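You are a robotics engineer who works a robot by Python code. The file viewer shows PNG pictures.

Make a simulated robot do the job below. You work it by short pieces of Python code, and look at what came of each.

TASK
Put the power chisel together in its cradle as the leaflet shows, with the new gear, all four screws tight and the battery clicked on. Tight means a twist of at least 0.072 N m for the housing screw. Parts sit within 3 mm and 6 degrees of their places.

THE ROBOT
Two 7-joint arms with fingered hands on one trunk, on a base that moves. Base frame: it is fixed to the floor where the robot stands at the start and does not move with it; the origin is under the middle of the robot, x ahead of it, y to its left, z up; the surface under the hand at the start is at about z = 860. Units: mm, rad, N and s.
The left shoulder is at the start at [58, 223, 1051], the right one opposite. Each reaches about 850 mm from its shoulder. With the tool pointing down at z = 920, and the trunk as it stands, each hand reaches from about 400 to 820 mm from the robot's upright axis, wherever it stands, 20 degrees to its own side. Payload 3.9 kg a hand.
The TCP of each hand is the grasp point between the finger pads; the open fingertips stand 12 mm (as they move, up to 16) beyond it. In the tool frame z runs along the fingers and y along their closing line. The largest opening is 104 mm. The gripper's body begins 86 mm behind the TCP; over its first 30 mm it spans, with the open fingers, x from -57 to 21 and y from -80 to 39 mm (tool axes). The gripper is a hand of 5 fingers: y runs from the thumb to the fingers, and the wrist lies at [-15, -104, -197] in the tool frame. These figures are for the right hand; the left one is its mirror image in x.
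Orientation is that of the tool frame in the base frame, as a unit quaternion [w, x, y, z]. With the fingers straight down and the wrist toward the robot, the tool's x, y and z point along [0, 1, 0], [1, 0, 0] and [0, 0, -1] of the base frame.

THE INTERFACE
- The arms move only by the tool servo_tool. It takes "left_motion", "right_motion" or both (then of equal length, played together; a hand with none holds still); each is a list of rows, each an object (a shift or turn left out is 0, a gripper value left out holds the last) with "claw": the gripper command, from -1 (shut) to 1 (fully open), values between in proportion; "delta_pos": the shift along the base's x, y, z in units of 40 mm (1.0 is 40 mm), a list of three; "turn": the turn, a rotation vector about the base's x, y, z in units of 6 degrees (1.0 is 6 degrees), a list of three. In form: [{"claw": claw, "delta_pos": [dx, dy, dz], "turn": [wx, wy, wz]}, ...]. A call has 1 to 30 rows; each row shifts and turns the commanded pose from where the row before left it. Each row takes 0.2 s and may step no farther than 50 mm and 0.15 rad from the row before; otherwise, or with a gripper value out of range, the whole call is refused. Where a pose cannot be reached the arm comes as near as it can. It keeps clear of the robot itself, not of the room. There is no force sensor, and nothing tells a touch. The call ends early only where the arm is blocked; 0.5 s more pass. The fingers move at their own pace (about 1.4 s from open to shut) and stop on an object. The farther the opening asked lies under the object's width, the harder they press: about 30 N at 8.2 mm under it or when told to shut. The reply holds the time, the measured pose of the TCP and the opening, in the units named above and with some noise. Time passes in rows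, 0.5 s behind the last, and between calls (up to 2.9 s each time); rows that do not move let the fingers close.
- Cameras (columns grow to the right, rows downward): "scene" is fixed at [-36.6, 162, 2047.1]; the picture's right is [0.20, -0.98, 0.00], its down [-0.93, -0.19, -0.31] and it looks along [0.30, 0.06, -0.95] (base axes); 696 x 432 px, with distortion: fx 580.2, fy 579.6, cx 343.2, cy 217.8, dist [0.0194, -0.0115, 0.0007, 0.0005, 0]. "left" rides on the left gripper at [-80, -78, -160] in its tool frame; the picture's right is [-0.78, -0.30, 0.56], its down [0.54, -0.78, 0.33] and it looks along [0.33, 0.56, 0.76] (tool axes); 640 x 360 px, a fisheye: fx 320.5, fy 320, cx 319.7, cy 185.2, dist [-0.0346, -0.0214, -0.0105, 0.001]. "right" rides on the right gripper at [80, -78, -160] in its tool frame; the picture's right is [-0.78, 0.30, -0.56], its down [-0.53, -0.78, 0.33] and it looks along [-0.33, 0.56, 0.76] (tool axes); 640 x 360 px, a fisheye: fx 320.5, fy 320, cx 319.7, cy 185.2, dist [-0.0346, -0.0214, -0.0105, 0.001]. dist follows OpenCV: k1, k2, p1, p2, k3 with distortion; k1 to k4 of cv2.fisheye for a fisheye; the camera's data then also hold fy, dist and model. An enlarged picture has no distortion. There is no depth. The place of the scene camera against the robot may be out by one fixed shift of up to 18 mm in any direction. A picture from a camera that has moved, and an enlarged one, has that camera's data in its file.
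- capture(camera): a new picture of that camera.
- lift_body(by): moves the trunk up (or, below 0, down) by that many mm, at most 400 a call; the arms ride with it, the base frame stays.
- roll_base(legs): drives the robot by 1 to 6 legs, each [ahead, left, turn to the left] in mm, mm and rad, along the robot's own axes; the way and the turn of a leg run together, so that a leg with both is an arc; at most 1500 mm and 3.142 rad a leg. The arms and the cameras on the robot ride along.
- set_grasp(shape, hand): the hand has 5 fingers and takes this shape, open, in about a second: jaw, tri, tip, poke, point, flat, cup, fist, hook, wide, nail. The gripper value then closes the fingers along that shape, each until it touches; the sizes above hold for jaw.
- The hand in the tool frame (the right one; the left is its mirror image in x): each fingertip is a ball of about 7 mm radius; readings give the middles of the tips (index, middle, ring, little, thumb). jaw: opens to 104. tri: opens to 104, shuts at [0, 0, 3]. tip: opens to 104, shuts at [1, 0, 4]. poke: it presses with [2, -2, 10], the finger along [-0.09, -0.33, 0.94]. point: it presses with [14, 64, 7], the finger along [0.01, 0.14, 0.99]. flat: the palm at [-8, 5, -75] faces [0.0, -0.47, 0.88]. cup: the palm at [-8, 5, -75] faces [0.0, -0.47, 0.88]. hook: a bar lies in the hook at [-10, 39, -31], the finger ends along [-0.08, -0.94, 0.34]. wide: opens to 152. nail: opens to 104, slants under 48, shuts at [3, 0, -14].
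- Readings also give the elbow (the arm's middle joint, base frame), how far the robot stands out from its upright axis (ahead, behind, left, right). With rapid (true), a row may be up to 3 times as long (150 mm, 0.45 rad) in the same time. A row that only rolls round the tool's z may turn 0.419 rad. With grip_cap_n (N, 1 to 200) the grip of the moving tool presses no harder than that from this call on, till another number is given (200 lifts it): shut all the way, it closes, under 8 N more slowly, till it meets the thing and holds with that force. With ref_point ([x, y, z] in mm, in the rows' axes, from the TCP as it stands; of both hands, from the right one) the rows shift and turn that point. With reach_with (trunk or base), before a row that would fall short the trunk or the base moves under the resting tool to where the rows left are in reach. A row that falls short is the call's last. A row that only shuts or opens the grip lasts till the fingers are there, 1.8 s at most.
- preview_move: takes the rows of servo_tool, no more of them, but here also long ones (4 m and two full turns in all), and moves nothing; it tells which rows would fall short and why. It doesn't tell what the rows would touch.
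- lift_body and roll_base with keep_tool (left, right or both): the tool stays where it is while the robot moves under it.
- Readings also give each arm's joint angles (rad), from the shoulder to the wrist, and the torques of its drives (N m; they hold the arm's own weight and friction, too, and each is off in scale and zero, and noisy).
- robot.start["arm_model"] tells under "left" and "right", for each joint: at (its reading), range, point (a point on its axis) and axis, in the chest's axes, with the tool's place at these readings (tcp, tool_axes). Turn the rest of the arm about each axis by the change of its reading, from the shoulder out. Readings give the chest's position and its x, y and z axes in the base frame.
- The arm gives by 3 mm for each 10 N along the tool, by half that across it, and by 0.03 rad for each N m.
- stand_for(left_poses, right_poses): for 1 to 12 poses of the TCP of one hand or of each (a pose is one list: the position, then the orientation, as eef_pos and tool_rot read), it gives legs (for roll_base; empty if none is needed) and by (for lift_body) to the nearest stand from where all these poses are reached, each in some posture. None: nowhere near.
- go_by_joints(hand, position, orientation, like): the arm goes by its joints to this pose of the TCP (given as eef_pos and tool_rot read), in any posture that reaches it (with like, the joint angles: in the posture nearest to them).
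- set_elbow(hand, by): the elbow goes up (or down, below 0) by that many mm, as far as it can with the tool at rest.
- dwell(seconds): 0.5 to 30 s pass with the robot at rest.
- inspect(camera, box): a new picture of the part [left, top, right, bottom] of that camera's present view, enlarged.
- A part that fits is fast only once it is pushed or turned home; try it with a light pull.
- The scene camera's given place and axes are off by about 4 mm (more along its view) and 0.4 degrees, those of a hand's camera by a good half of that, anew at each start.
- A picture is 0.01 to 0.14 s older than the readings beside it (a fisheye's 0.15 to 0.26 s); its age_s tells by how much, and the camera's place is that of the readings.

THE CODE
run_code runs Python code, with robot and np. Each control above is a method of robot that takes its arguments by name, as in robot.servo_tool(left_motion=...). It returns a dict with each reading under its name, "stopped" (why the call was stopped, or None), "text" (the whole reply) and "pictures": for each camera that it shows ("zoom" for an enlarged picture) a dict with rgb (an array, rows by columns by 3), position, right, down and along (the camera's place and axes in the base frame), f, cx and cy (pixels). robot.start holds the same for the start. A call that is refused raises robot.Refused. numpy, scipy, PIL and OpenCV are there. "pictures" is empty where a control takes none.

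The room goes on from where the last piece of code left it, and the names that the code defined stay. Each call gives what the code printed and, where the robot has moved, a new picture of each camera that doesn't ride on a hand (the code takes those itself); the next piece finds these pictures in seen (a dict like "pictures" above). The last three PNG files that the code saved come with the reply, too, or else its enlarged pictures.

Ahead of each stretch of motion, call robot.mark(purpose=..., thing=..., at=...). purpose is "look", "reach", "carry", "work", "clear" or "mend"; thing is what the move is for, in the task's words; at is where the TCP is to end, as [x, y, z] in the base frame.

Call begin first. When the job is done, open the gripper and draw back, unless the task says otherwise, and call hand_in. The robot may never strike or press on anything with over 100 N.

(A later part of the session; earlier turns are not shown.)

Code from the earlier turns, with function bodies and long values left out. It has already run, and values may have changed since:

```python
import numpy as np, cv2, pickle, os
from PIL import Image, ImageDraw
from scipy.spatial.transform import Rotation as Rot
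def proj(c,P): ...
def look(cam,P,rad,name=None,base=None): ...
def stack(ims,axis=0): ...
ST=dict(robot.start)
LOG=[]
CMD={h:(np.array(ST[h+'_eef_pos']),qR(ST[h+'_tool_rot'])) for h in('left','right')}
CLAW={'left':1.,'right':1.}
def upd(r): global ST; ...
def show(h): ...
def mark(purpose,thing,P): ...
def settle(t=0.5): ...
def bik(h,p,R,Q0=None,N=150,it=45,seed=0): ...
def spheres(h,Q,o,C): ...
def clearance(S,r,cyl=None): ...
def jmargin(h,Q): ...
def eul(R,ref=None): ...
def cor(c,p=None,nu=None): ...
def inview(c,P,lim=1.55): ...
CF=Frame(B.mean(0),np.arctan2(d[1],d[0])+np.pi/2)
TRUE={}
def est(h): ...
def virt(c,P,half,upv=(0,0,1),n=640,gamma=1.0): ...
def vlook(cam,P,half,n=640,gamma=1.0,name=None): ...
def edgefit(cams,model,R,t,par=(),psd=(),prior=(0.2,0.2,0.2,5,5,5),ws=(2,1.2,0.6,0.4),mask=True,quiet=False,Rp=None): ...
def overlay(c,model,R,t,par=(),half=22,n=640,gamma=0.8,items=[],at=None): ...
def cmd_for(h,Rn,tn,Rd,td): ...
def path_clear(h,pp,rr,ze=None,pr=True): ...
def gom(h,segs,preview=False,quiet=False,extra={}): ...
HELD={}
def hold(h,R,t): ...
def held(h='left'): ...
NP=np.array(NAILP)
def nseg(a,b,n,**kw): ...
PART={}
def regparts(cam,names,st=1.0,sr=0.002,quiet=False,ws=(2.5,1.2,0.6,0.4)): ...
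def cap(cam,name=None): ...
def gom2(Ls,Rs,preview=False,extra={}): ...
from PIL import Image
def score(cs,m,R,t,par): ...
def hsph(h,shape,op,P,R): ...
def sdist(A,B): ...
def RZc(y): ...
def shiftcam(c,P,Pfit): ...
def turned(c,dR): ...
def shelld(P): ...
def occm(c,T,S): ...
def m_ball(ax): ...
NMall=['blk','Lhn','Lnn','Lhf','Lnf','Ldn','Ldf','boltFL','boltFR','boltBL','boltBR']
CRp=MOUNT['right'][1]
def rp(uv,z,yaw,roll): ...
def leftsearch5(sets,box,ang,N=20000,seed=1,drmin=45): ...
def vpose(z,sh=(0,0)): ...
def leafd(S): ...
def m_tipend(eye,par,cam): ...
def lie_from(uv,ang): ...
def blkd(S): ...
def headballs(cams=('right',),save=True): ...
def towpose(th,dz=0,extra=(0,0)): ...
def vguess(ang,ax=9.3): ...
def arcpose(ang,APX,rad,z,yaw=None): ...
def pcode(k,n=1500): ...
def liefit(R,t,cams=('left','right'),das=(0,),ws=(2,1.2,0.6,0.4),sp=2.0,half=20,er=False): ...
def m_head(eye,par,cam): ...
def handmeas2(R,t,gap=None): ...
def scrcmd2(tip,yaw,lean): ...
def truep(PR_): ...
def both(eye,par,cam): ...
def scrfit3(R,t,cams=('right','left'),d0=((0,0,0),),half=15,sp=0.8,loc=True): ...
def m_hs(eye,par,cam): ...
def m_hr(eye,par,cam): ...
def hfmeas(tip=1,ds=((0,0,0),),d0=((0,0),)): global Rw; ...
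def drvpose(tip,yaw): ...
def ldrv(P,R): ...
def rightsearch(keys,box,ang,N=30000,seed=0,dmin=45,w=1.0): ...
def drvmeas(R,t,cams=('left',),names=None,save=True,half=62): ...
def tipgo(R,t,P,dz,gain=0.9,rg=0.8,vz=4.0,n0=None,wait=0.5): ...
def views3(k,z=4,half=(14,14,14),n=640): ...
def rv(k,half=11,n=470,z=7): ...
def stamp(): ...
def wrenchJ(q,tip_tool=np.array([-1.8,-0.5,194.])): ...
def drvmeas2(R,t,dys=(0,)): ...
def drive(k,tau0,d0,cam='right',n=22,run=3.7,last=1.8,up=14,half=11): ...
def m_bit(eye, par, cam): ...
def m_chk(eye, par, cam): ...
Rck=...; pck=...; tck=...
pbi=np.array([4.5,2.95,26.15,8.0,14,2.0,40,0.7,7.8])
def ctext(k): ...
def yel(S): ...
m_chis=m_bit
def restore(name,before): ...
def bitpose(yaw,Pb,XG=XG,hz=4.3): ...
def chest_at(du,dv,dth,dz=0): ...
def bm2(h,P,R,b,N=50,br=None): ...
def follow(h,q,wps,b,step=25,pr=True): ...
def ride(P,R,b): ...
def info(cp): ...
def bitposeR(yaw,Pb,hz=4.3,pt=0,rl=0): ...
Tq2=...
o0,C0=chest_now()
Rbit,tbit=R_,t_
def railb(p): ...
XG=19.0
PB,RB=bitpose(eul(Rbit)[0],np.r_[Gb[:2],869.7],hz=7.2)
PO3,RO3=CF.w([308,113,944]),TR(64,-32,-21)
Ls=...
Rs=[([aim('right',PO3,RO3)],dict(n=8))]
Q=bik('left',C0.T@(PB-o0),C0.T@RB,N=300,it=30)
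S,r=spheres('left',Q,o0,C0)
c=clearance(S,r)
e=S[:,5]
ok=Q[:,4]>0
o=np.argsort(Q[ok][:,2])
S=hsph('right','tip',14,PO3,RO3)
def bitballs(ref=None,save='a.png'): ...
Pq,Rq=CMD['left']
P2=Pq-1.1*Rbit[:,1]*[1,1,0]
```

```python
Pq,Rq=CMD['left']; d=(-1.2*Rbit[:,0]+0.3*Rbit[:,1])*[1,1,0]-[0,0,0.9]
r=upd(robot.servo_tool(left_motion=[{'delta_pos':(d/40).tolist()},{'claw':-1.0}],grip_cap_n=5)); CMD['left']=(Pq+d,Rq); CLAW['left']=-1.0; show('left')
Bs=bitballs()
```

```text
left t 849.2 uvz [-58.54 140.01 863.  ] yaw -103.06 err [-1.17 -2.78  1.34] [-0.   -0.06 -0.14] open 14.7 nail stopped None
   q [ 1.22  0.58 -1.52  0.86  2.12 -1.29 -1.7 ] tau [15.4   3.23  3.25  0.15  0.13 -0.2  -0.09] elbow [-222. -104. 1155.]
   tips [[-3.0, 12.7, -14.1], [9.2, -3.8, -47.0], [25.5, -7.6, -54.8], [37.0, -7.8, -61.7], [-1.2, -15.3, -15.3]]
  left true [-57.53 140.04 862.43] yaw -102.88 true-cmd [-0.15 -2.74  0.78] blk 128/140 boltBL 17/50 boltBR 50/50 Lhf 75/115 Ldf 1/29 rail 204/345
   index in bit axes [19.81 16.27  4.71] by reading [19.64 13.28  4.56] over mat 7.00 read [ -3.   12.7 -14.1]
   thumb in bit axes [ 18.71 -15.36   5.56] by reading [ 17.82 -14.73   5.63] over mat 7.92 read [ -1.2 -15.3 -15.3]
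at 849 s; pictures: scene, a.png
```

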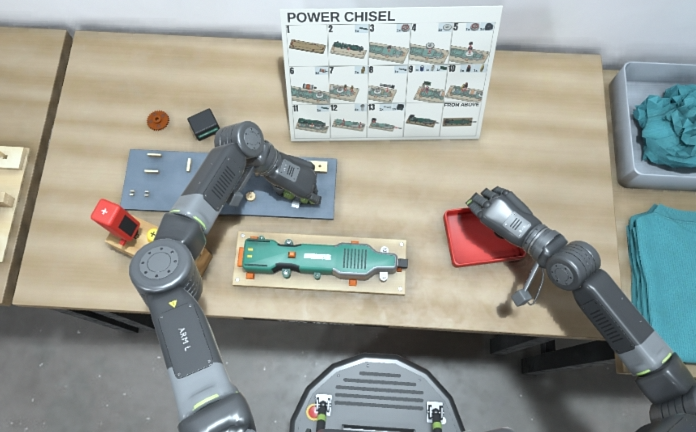

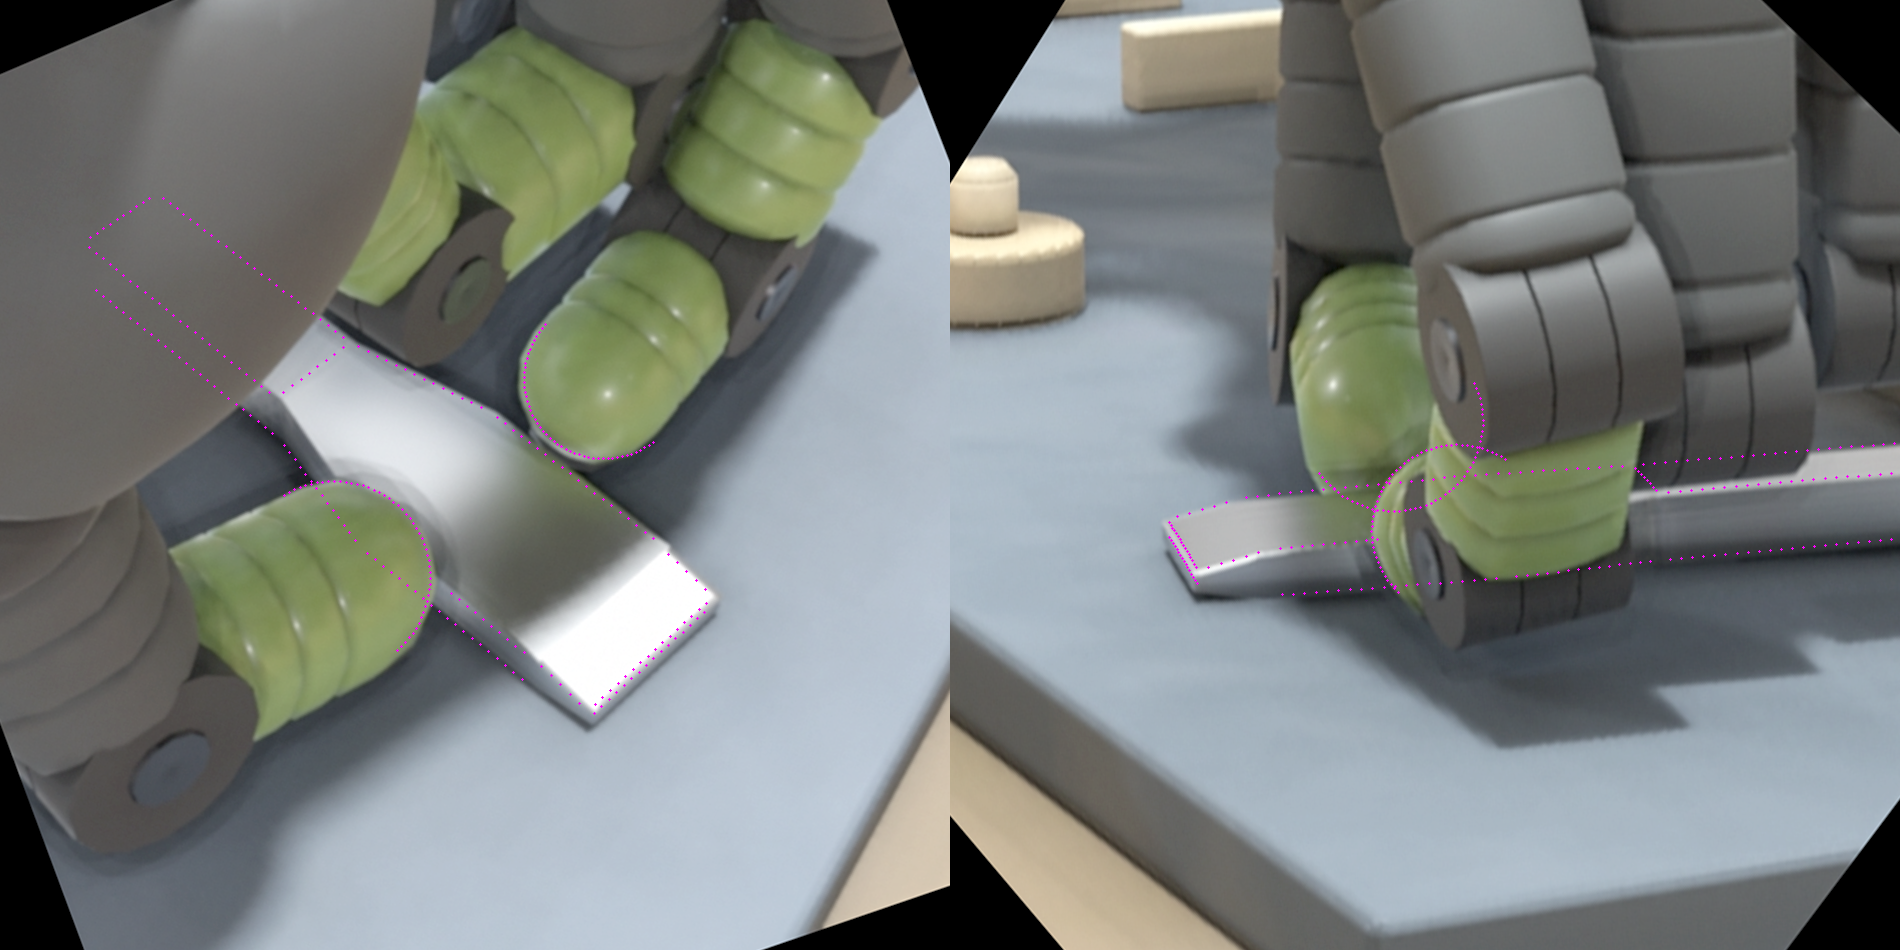

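```python
Pq,Rq=CMD['left']; hold('left',Rbit,tbit)
mark('carry','bit',Pq+[0,0,16])
gom('left',[([(Pq,Rq)],dict(n=1)),([(Pq+[0,0,3],Rq)],dict(n=1)),([(Pq+[0,0,16],Rq)],dict(n=2,ease=False))])
def chisfit(R,t,cams=('left','right'),starts=((0,0,0),),prior=(.1,.1,.1,2,2,2),ws=(2,1.2,0.6,0.4),pad=0.5,save='a.png',cs=None,half=40):
    if cs is None: cs=[cor(look(c,t+R@[6,0,0],44)) for c in cams]
    best=None; G=t+R@[XG,0,0]
    for e_ in starts:
        R1=R@Rot.from_euler('ZYX',e_,degrees=True).as_matrix(); t1=G-R1@[XG,0,0]; mo=mocc(m_chis,R1,t1,pad)
        R2,t2,_=edgefit(cs,mo,R1,t1,pbi,psd=[.005]*9,prior=prior,ws=ws,mask=False,quiet=True); sc=score(cs,mo,R2,t2,pbi)
        if best is None or sc>best[0]: best=(sc,R2,t2,mo)
    sc,R2,t2,mo=best; pe_,Re_=est('left')
    print('bit score %.0f'%sc,CF.l(t2),'ypr',eul(R2),'pinch in bit',R2.T@(pe_+Re_@NP-t2),'open',ST['left_opening'])
    stack([overlay(c,mo,R2,t2,pbi,half=half,n=1900//len(cs),at=t2+R2@[6,0,0],gamma=0.7) for c in cs],1).save(save); return R2,t2
def mocc(model,R,t,pad=0.5):
    pe_,Re_=est('left'); S=hsph('left','nail',max(ST['left_opening'],1),pe_,Re_); S=S.copy(); S[:,3]+=pad; cache={}
    def m(eye,par,cam):
        E=model(eye,par,cam); key=tuple(np.round(eye,3))
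        if key not in cache: cache[key]=[occm(t+R@eye,e['P']@R.T+t,S)>0 for e in E]
        out=[]
        for e,ok in zip(E,cache[key]):
            if len(ok)==len(e['P']) and ok.sum()>=2: e=dict(e); e['P']=e['P'][ok]; e['T']=e['T'][ok]; out.append(e)
        return out
    return m
regparts('left',['blk','boltBR','Lhf','rail'],quiet=True); regparts('right',['blk','boltBR','boltFR','Lnf','chk'],quiet=True)
Rc_,tc_=chisfit(*held('left'),starts=((0,0,0),(0,-4,0),(0,-8,0),(0,4,0)))
```

```text
left t 850.5 uvz [-60.83 139.53 877.2 ] yaw -103.06 err [-3.46 -3.26 -0.46] [-0.   -0.06 -0.14] open 11.7 nail stopped None
   q [ 1.24  0.61 -1.52  0.91  2.11 -1.3  -1.67] tau [17.45  2.46  4.33  0.96  0.72 -0.28  0.03] elbow [-230. -106. 1161.]
   tips [[-3.0, 12.7, -14.1], [8.9, -4.1, -55.9], [24.7, -7.4, -63.2], [37.0, -6.7, -68.9], [-3.3, -14.1, -14.2]]
bit score 160 [-54.18 154.95 886.73] ypr [-103.23    2.59    2.73] pinch in bit [18.99  1.32  6.12] open 11.7
at 850 s; pictures: scene, a.png
```

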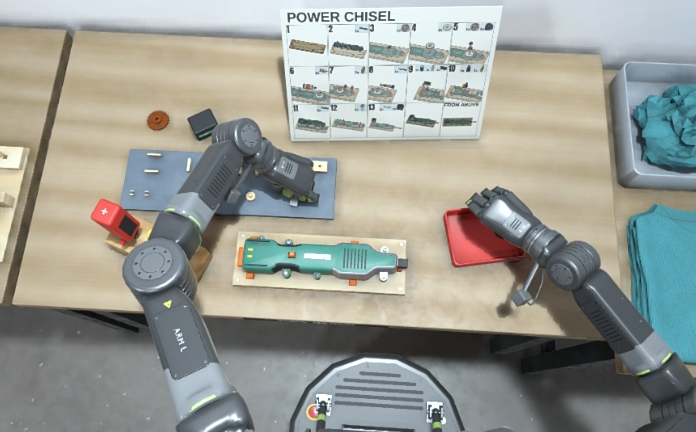

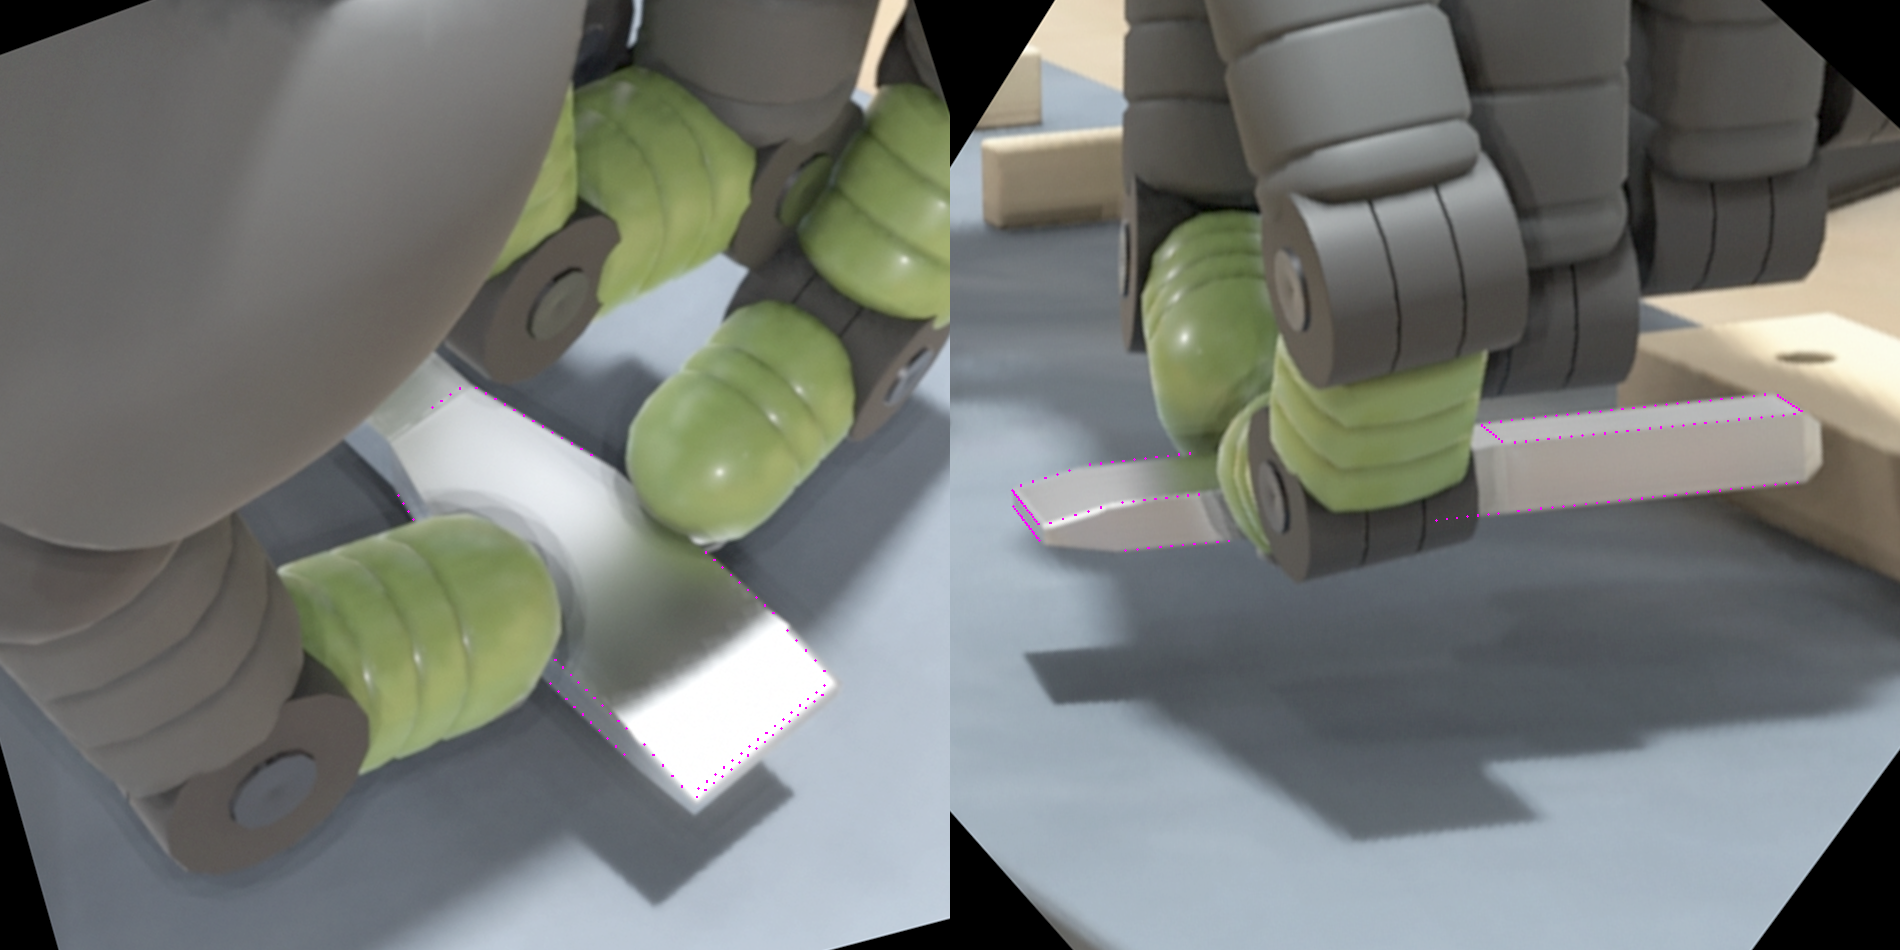

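```python
hold('left',Rc_,tc_); H0=(HELD['left'][0].copy(),HELD['left'][1].copy())
Pq,Rq=CMD['left']
gom('left',[([(Pq+CF.R@[3,0,6],Rq)],dict(n=3,ease=False,claw=-1.0))],extra={'grip_cap_n':12})
regparts('left',['blk','boltBR','Lhf','rail'],quiet=True); regparts('right',['blk','boltBR','boltFR','Lnf','chk'],quiet=True)
Rc_,tc_=chisfit(*held('left'),starts=((0,0,0),(0,-3,0),(0,3,0),(2,0,0),(-2,0,0)))
```

```text
left t 852.2 uvz [-58.59 140.42 882.6 ] yaw -102.95 err [-4.21 -2.37 -1.06] [-0.09  0.07 -0.02] open 10.4 nail stopped None
   q [ 1.25  0.61 -1.51  0.92  2.1  -1.3  -1.66] tau [16.87  1.78  4.61  0.36  0.79 -0.3  -0.08] elbow [-232. -106. 1163.]
   tips [[-4.1, 12.2, -13.2], [9.4, -3.4, -58.4], [25.3, -3.3, -64.7], [36.5, -5.3, -69.6], [-3.3, -14.1, -14.2]]
bit score 177 [-53.28 155.42 892.25] ypr [-105.15    4.      4.14] pinch in bit [17.28  1.99  6.79] open 10.4
at 852 s; pictures: scene, a.png
```

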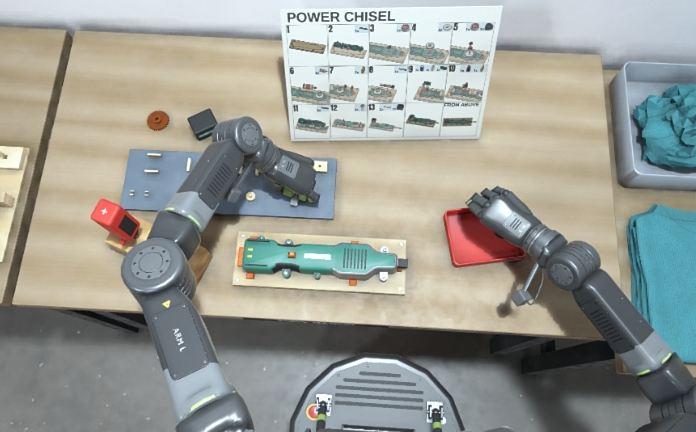

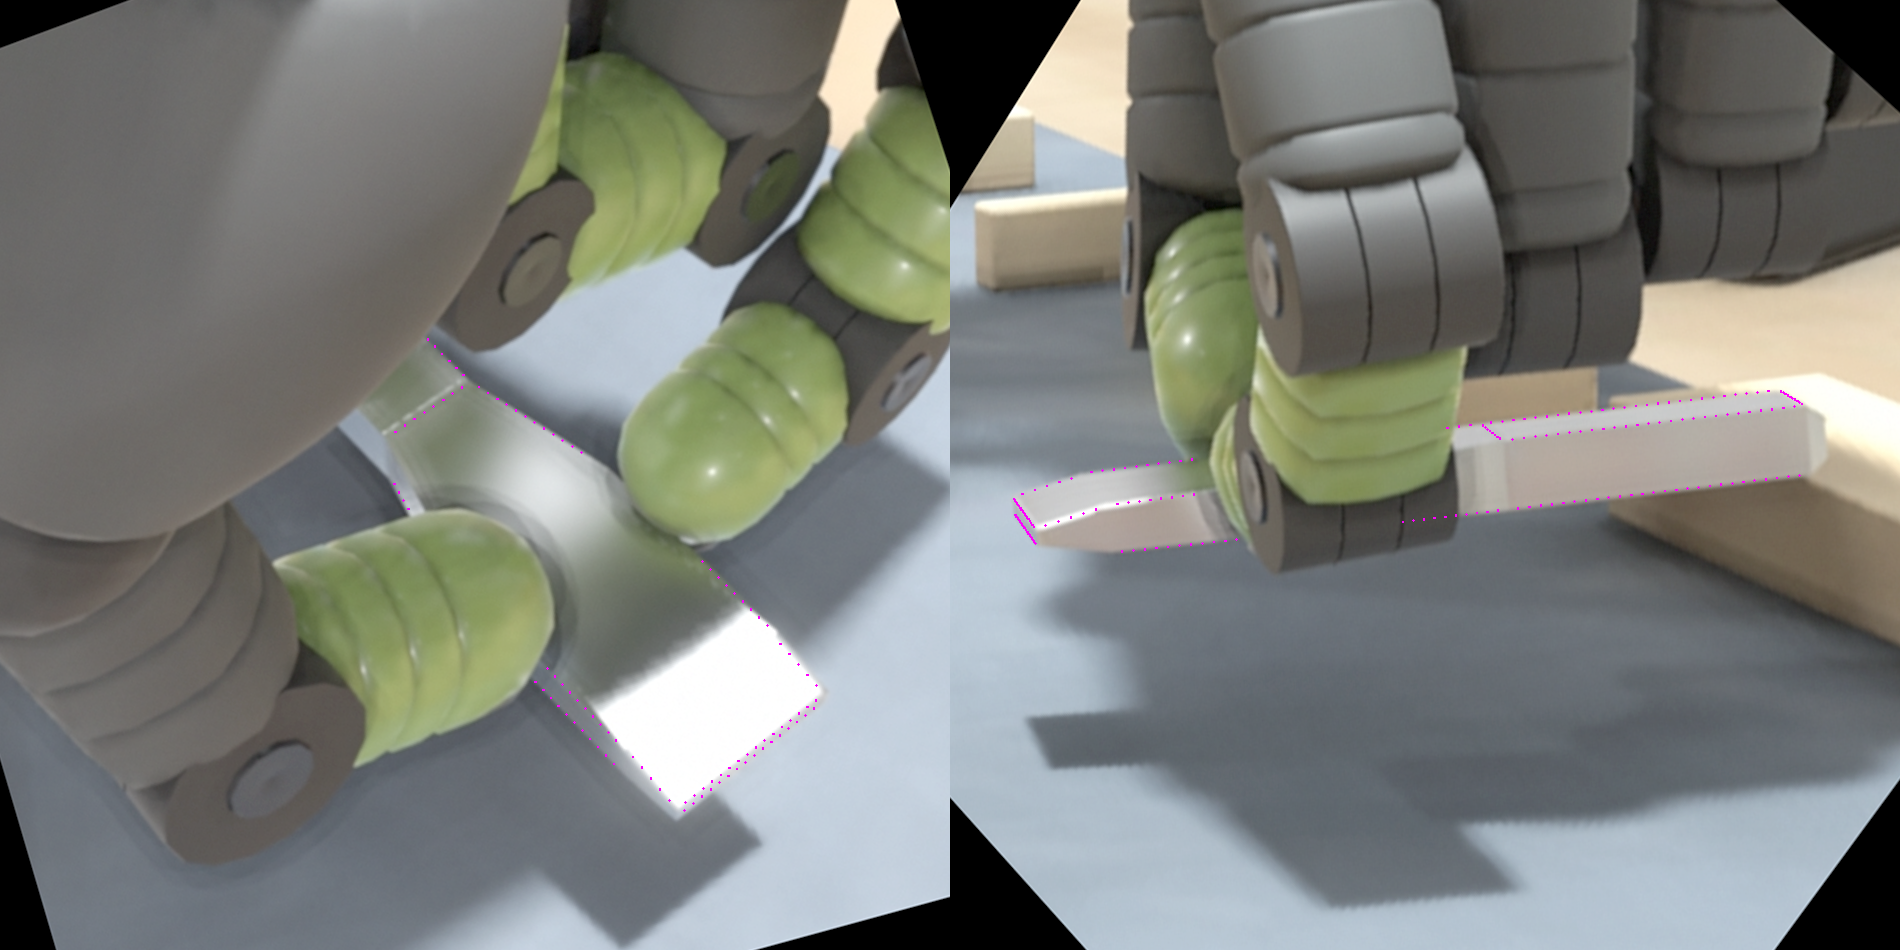

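```python
hold('left',Rc_,tc_); settle(1.0); show('left')
regparts('left',['blk','boltBR','Lhf','rail'],quiet=True); regparts('right',['blk','boltBR','boltFR','Lnf','chk'],quiet=True)
Rc_,tc_=chisfit(*held('left'),starts=((0,0,0),(0,-3,0),(0,3,0),(2,0,0),(-2,0,0)))
pe_,Re_=est('left'); stack([Image.fromarray(vlook(c,pe_+Re_@NP-[0,0,4],18,n=900,gamma=0.7)['rgb']) for c in('left','right')],1).save('b.png')
```

```text
left t 853.2 uvz [-58.19 140.36 882.7 ] yaw -102.95 err [-3.81 -2.43 -0.96] [-0.09  0.07 -0.02] open 10.4 nail stopped None
   q [ 1.25  0.61 -1.51  0.92  2.1  -1.3  -1.66] tau [17.1   2.    4.58  0.68  0.76 -0.25 -0.02] elbow [-232. -106. 1163.]
   tips [[-4.1, 12.2, -13.2], [9.4, -3.4, -58.4], [25.3, -3.3, -64.7], [36.5, -5.3, -69.6], [-3.3, -14.1, -14.2]]
bit score 155 [-51.96 154.61 891.65] ypr [-105.45    3.95    4.35] pinch in bit [16.8   2.17  6.24] open 10.4
at 853 s; pictures: scene, a.png, b.png
```

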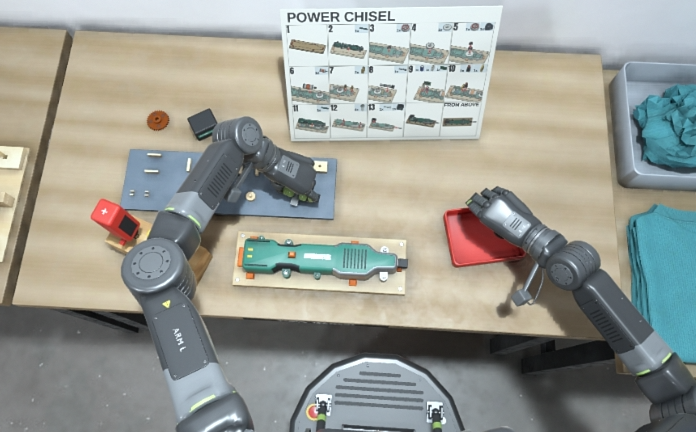

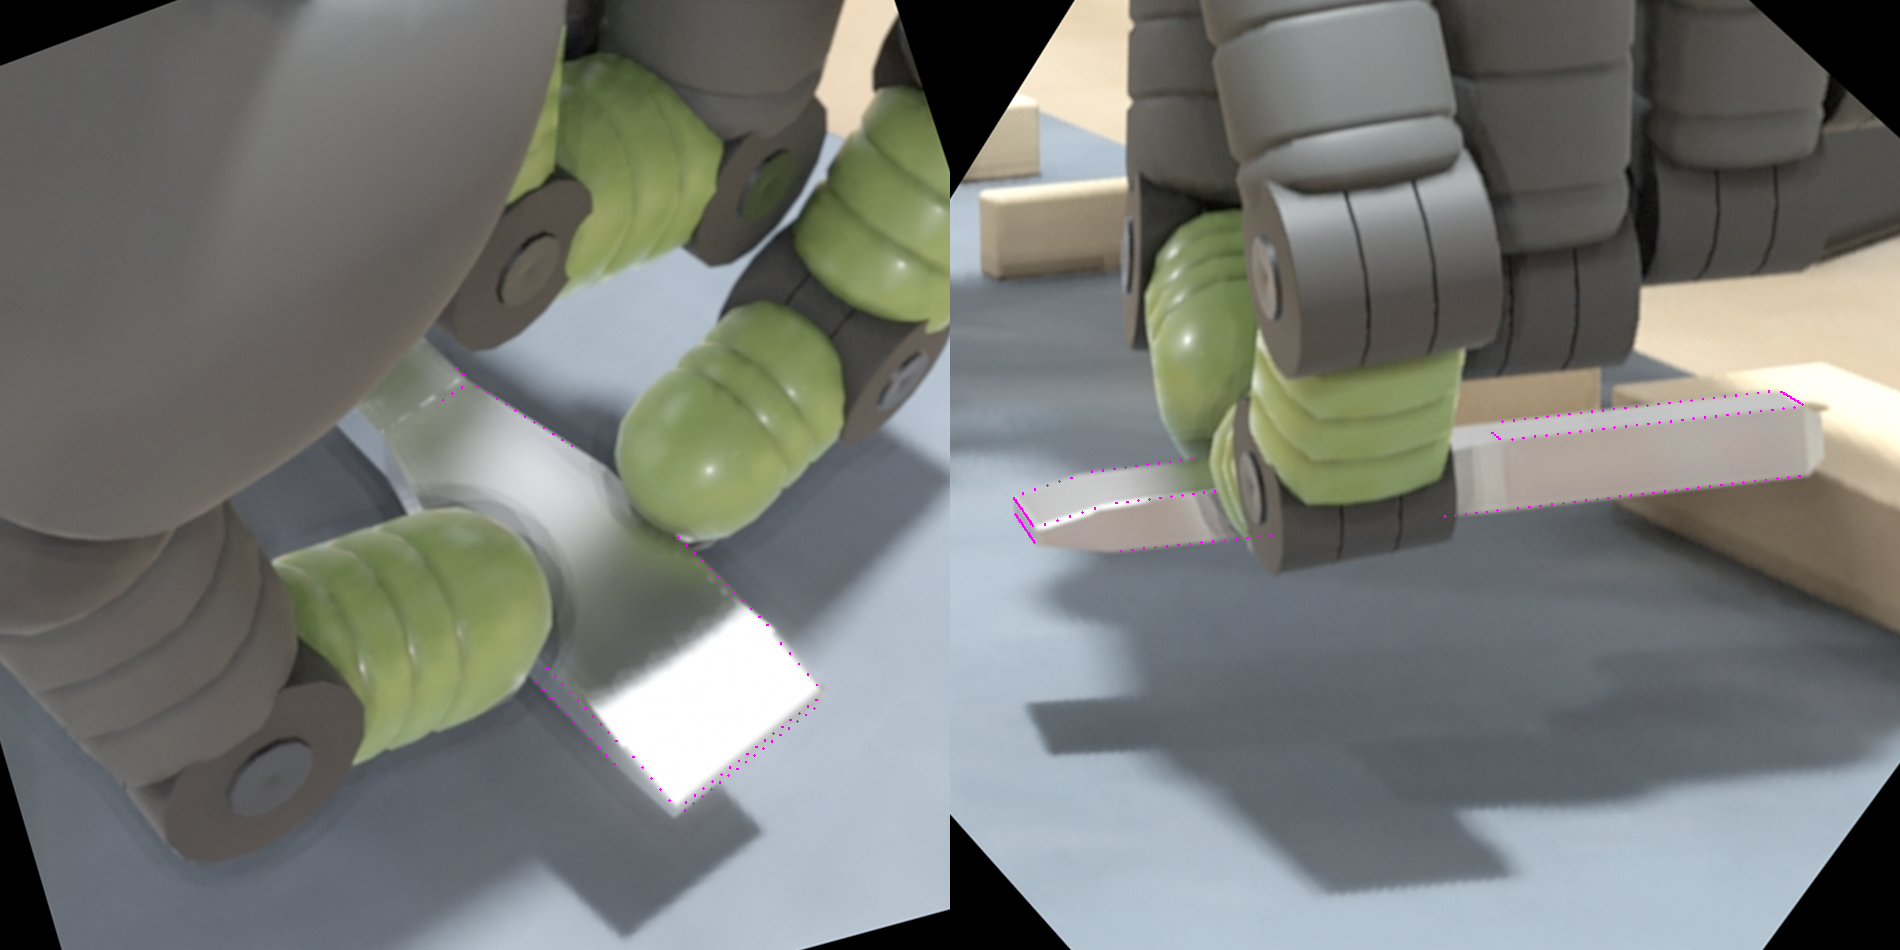

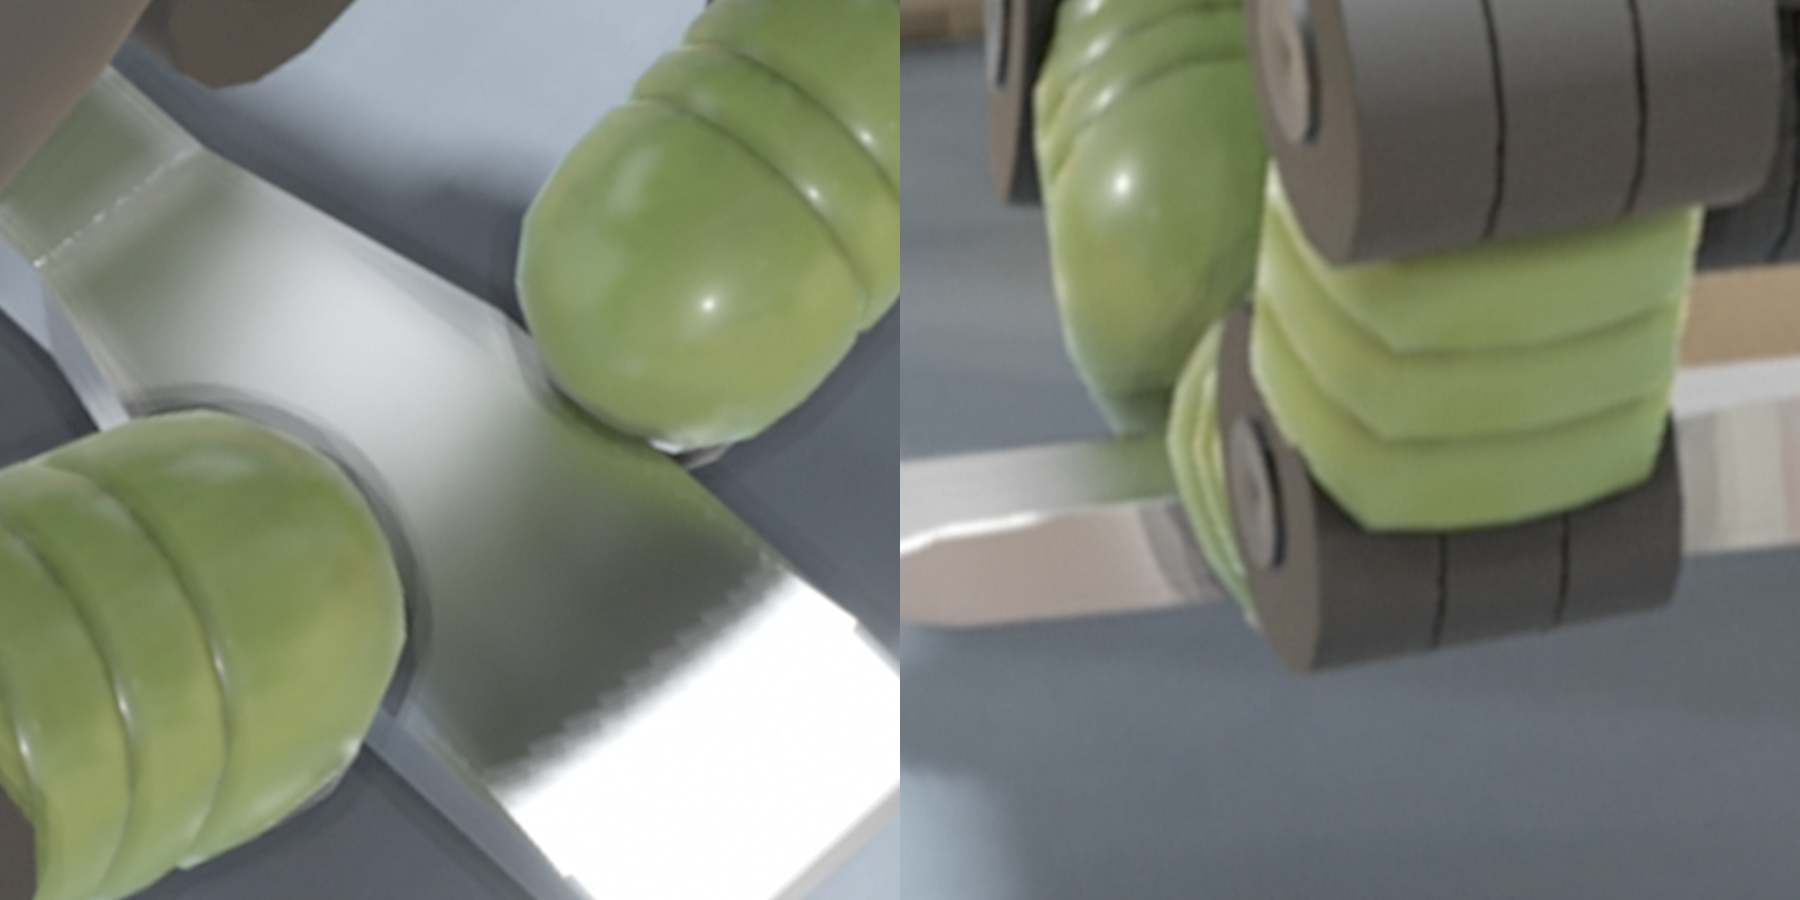

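```python
hold('left',Rc_,tc_); Pq,Rq=CMD['left']
def chiscmd(Pg,Rd):
    """command that puts the bit's pinched point (x=17) at Pg"""
    Rn,tn=held('left'); return cmd_for('left',Rn,tn,Rd,np.asarray(Pg)-Rd@[17,0,0])
def chkcmd(gap,off=(0,0),Rd=None):
    Rd=Rck if Rd is None else Rd; Rn,tn=held('left'); E=tck+Rck@[gap,off[0],off[1]]; return cmd_for('left',Rn,tn,Rd,E+Rd@[28.2,0,0])
W=[chiscmd(CF.w([-20,135,912]),RZc(-96)),chiscmd(CF.w([80,125,920]),RZc(-66)),chiscmd(CF.w([175,92,920]),RZc(-36)),chiscmd(CF.w([232,40,914]),RZc(-12)),chkcmd(11,(4,2)),chkcmd(8)]
segs=[(W,dict(vmax=24))]
pl,rl_=gom('left',segs,preview=True); ol=path_clear('left',pl,rl_)
SR_=hsph('right','tip',14,*est('right'))
def bitpts(p,r):
    Rh=TRUE['left'][1]@r; return p+TRUE['left'][0]+(HELD['left'][1]+np.array([[x,0,0] for x in range(-28,41,4)])@HELD['left'][0].T)@Rh.T
print('bit-shell',[round(float(shelld(bitpts(p,r)).min())) for p,r in zip(pl,rl_)])
print('hand-shell',[round(float((shelld(S[:,:3])-S[:,3]).min())) for S in(hsph('left','nail',11,p+TRUE['left'][0],r) for p,r in zip(pl,rl_))])
print('hands',[round(float(sdist(hsph('left','nail',11,p,r),SR_))) for p,r in zip(pl,rl_)])
print('shank end',[CF.l(bitpts(p,r)[0]).round(0).tolist() for p,r in zip(pl,rl_)])
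Pe_,Re_=chkcmd(-16); S=hsph('left','nail',11,Pe_+TRUE['left'][0],Re_); print('home: shell',(shelld(S[:,:3])-S[:,3]).min(),'chuck',(np.linalg.norm(np.maximum(np.abs((S[:,:3]-tck)@Rck+[9.5,0,0])-[9.5,8.5,7],0),axis=1)-S[:,3]).min())
cp=est('right')[0]+est('right')[1]@CRp; Pe_,Re_=chkcmd(5); print(occm(cp,Tq2,hsph('left','nail',11,Pe_+TRUE['left'][0],Re_)).round(0))
```

```text
18 rows: every row is in reach
clr [ 61.  67.  82.  90.  94. 100. 107. 113. 122. 133. 140. 146. 149. 154. 161. 167. 171. 173. 170.] 
margin [0.7  0.73 0.78 0.84 0.89 0.92 0.87 0.81 0.75 0.69 0.65 0.65 0.67 0.69 0.65 0.6  0.57 0.54 0.55] 
elbow z [1162. 1167. 1177. 1182. 1185. 1189. 1195. 1203. 1212. 1221. 1227. 1226. 1221. 1214. 1207. 1199. 1191. 1184. 1181.] 
q end [ 1.38  0.15 -1.86  1.84  0.72 -1.43  1.93]
bit-shell [92, 90, 87, 84, 77, 74, 72, 70, 70, 76, 73, 74, 77, 75, 64, 49, 36, 33, 30]
hand-shell [90, 90, 89, 93, 93, 85, 76, 70, 62, 53, 50, 47, 41, 40, 49, 51, 39, 32, 26]
hands [288, 276, 253, 231, 210, 190, 171, 152, 134, 116, 97, 79, 62, 45, 34, 34, 46, 48, 47]
shank end [[-45.0, 182.0, 894.0], [-37.0, 181.0, 900.0], [-21.0, 180.0, 910.0], [-5.0, 179.0, 914.0], [12.0, 177.0, 917.0], [29.0, 174.0, 919.0], [46.0, 170.0, 920.0], [64.0, 166.0, 920.0], [81.0, 158.0, 920.0], [98.0, 149.0, 920.0], [115.0, 137.0, 920.0], [132.0, 124.0, 920.0], [147.0, 110.0, 920.0], [164.0, 93.0, 919.0], [179.0, 73.0, 917.0], [188.0, 52.0, 914.0], [190.0, 27.0, 911.0], [189.0, 6.0, 908.0], [186.0, -0.0, 905.0]]
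home: shell 8.99490356647262 chuck 11.731792003235194
[ 2.  3.  4.  6.  0.  5.  2.  3. -0. 19.]
at 853 s; pictures: scene
```

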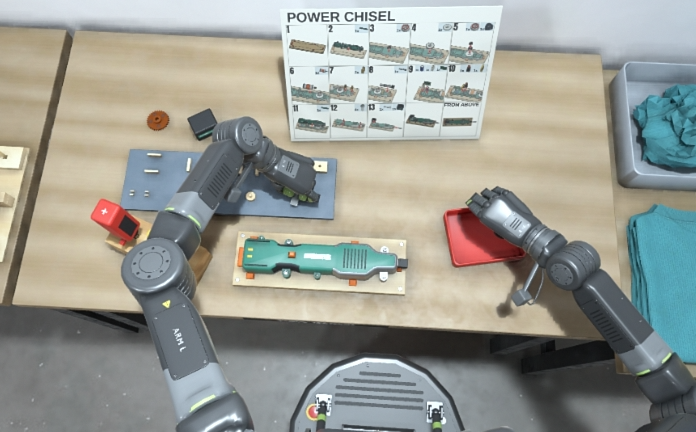

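```python
mark('carry','bit',pl[-1]); gom('left',segs)
bl=cap('left'); print([k for k in NMall+['rail','chk'] if inview(cor(bl),PART[k][1],1.9)])
regparts('left',['boltFR','boltBR','Lnn','Ldn','boltFL','blk']); regparts('right',['blk','boltBR','boltFR','Lnf','Lnn','chk'])
Rc_,tc_=chisfit(*held('left'),starts=((0,0,0),(0,-2,0),(0,2,0)))
stack([Image.fromarray(vlook(c,tck+Rck@[8,0,0],h_,n=640,gamma=0.7)['rgb']) for c,h_ in(('right',16),('scene',30),('left',40))],1).save('b.png')
```

```text
left t 857.3 uvz [228.81  -0.87 898.3 ] yaw 1.72 err [-1.66 -3.51  0.37] [-0.14  0.16 -0.12] open 10.0 nail stopped None
   q [ 1.35  0.15 -1.84  1.85  0.7  -1.45  1.92] tau [14.76 -0.41  4.93  0.74 -0.61 -0.45 -0.06] elbow [ -87.  -57. 1176.]
   tips [[-4.1, 12.2, -13.2], [8.8, -1.7, -59.3], [25.3, -3.3, -64.7], [36.5, -5.3, -69.6], [-2.1, -14.8, -13.8]]
['blk', 'Lhn', 'Lnn', 'Lhf', 'Lnf', 'Ldn', 'Ldf', 'boltFL', 'boltFR', 'boltBL', 'boltBR', 'rail', 'chk']
  left true [230.16   0.88 896.86] yaw 1.79 true-cmd [-0.32 -1.77 -1.07] boltFR 45/50 Lnn 81/120 blk 221/258
  right true [307.61 113.26 945.26] yaw 64.47 true-cmd [1.12 0.97 0.27] blk 24/95 boltBR 50/50 boltFR 46/50 Lnf 13/36 Lnn 11/41 chk 129/157
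bit score 92 [214.22  -0.86 906.05] ypr [ 1.    2.22 -1.07] pinch in bit [16.74  2.98  5.95] open 10.0
at 857 s; pictures: scene, a.png, b.png
```

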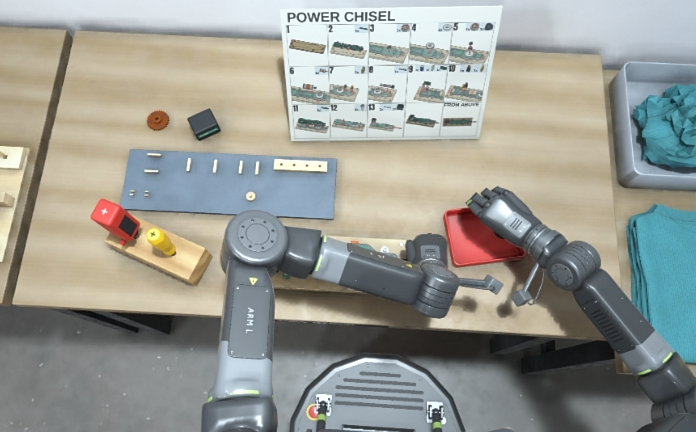

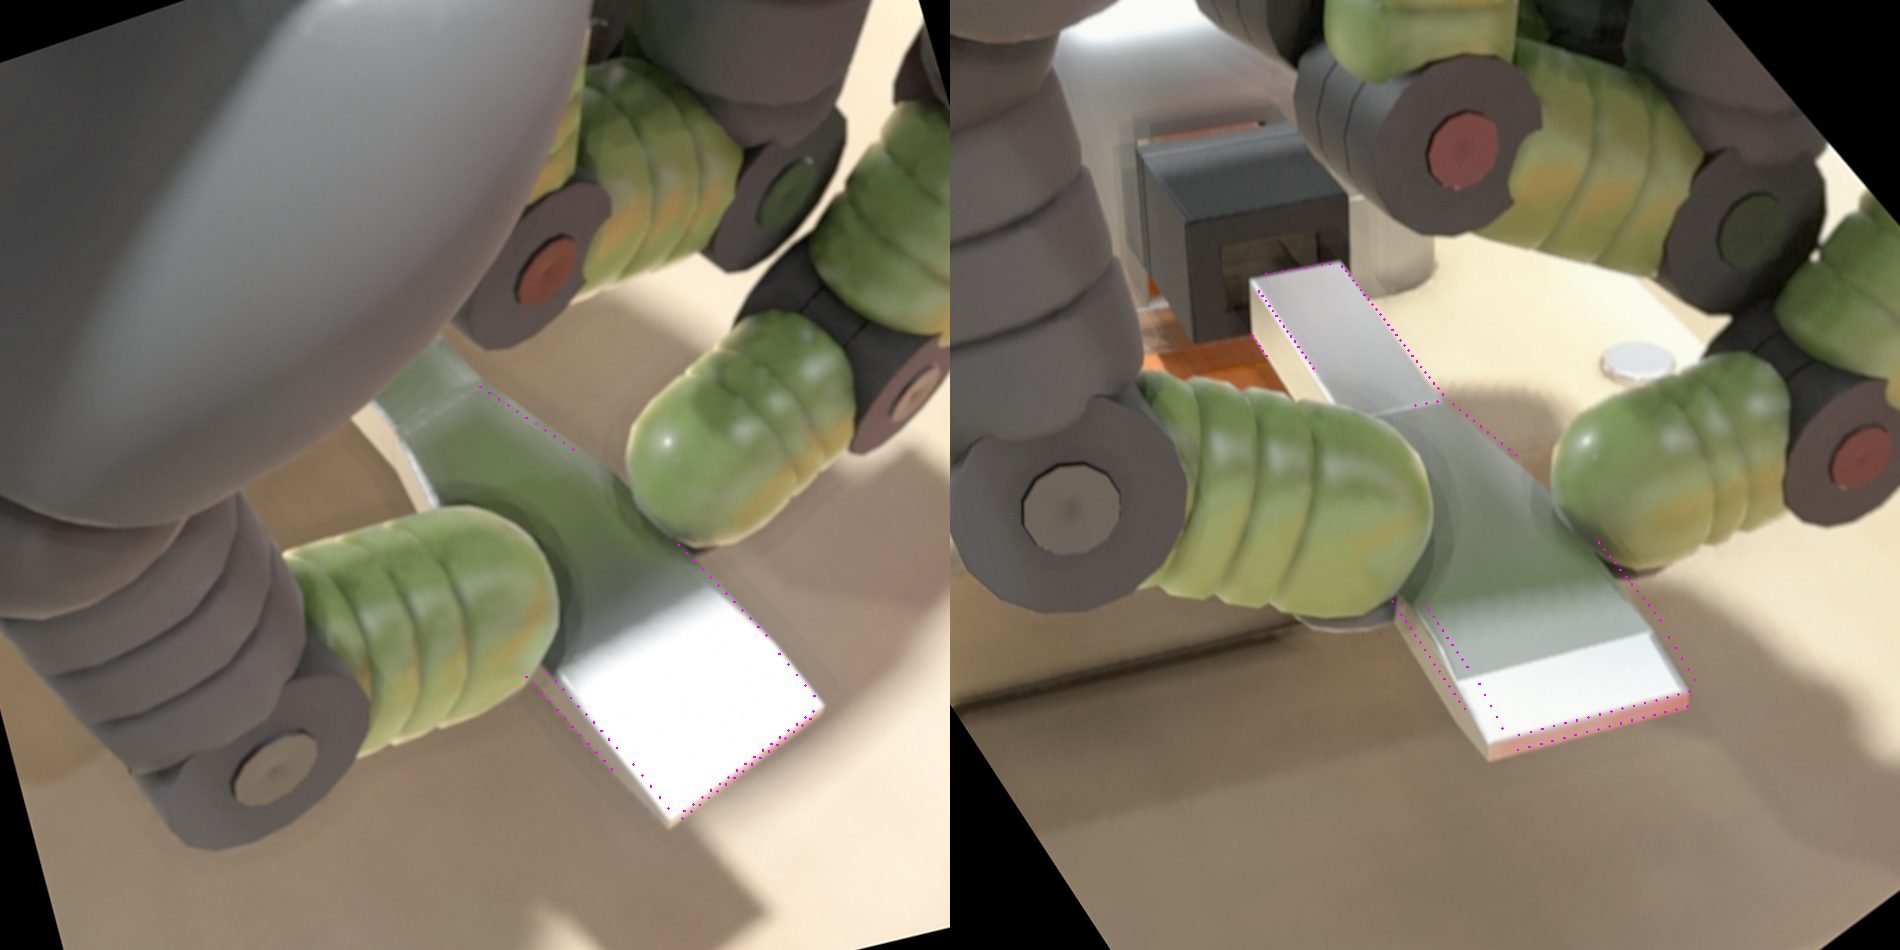

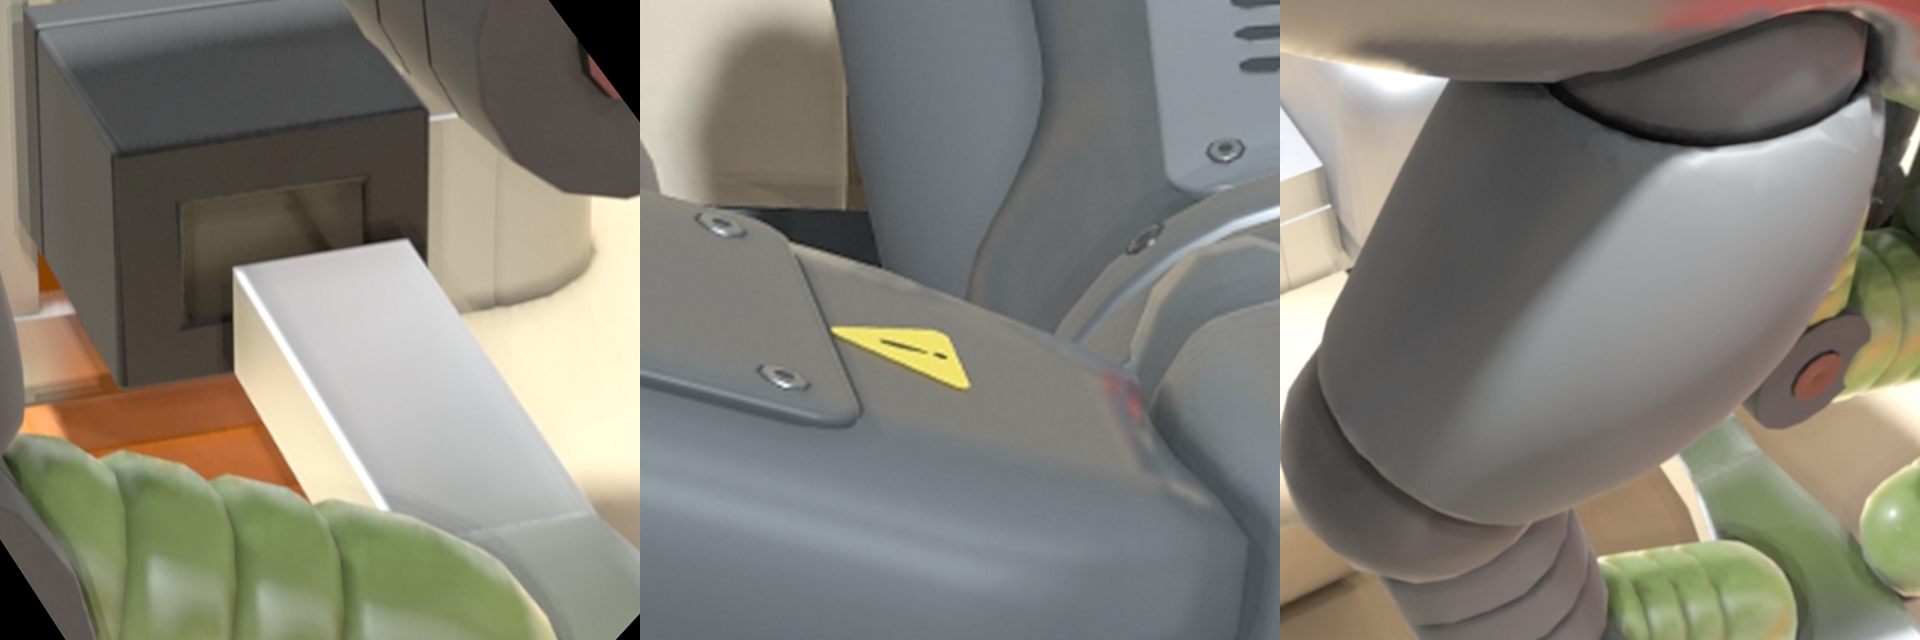

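```python
def insmeas(R,t,starts=((0,0,0),),ws=(2.5,1.5,0.8,0.5,0.3),pad=-0.8,save='a.png',wl=True):
    regparts('left',['boltFR','Lnn','blk','Ldn'],quiet=True)
    base=regparts('right',['blk','boltBR','boltFR','Lnn','chk'],quiet=True)
    cR_=cor(look('right',t+R@[-2,0,0],46,base=base)); cK=cor(look('right',tck+Rck@[4,0,0],22,base=base))
    for c in(cR_,cK): c.update({a:cor(base)[a] for a in('position','right','down','along')})
    pe_,Re_=est('left'); S=hsph('left','nail',11,pe_,Re_); Pb=t+np.array([[x,y,z] for x in range(-27,0,2) for y in(-2.5,0,2.5) for z in(-1,1)])@R.T; S2=np.r_[S,np.c_[Pb,np.full(len(Pb),3.2)]]; cache={}
    def mk(eye,par,cam):
        E=m_chk(eye,par,cam); out=[]
        if 'ok' not in cache: cache['ok']=[occm(tck+Rck@eye,e['P']@Rck.T+tck,S2)>0 for e in E]
        for e,ok in zip(E,cache['ok']):
            if ok.sum()>=2: e=dict(e); e['P']=e['P'][ok]; e['T']=e['T'][ok]; out.append(e)
        return out
    _,t2,_=edgefit([cK],mk,Rck,tck,pck,psd=[1e-3]*6,prior=(1e-5,1e-5,1e-5,1,1,1),ws=(1.2,0.6,0.4,0.3),mask=False,quiet=True); dR=shiftcam(cK,tck,t2); cR_,cK=turned(cR_,dR),turned(cK,dR)
    cL=cor(look('left',t+R@[18,0,0],34)); cs=[cR_,cL] if wl else [cR_]
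    def face(model):
        def m(eye,par,cam):
            E=model(eye,par,cam); out=[]
            for e in E:
                ok=((e['P']@R.T+t-tck)@Rck[:,0])>0.5
                if ok.sum()>=2: e=dict(e); e['P']=e['P'][ok]; e['T']=e['T'][ok]; out.append(e)
            return out
        return m
    best=None; G=t+R@[17,0,0]
    for e_ in starts:
        R1=R@Rot.from_euler('ZYX',e_,degrees=True).as_matrix(); t1=G-R1@[17,0,0]; mo=face(mocc(m_chis2,R1,t1,pad))
        R2,t2,_=edgefit(cs,mo,R1,t1,pbi,psd=[.005]*9,prior=(.05,.05,.05,1.5,1.5,1.5),ws=ws,mask=False,quiet=True); sc=score(cs,mo,R2,t2,pbi)
        if best is None or sc>best[0]: best=(sc,R2,t2,mo)
    sc,R2,t2,mo=best
    print('t %.1f score %.0f'%(ST['time'],sc),'shank end in chuck axes',Rck.T@(t2+R2@[-28.2,0,0]-tck),'ypr',eul(R2,Rck),'pinch',R2.T@(pe_+Re_@NP-t2),'open',ST['left_opening'])
    stack([overlay(cR_,mo,R2,t2,pbi,half=30,n=950,at=t2+R2@[8,0,0],gamma=0.7),overlay(cL,mo,R2,t2,pbi,half=28,n=950,at=t2+R2@[18,0,0],gamma=0.7)],1).save(save)
    overlay(cK,mk,Rck,tck,pck,half=15,n=800,at=tck+Rck@[3,0,0],gamma=0.6).save('b.png'); return R2,t2
def m_chis2(eye,par,cam):
    E=m_chis(eye,par,cam); w,h,L,W,xs,hs,xe,he,we=par
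    E.append(nseg([34,-we,hs],[34,we,hs],14,wt=0.5))
    s=1 if eye[1]>0 else -1
    if abs(eye[1])>W: E+=[nseg([-L,s*w,-h],[-L,s*w,h],6,wt=1),nseg([34,s*we,-hs],[xe,s*we,-he],5,wt=0.6)]
    return E
Rc_,tc_=insmeas(*held('left'),starts=((0,0,0),(0,2,0),(-2,2,0),(2,2,0),(0,2,3),(-2,0,0)))
```

```text
t 857.3 score 117 shank end in chuck axes [ 8.04 -0.83  2.03] ypr [ 1.78  2.35 -0.91] pinch [16.9   2.88  6.38] open 10.0
at 857 s; pictures: a.png, b.png
```

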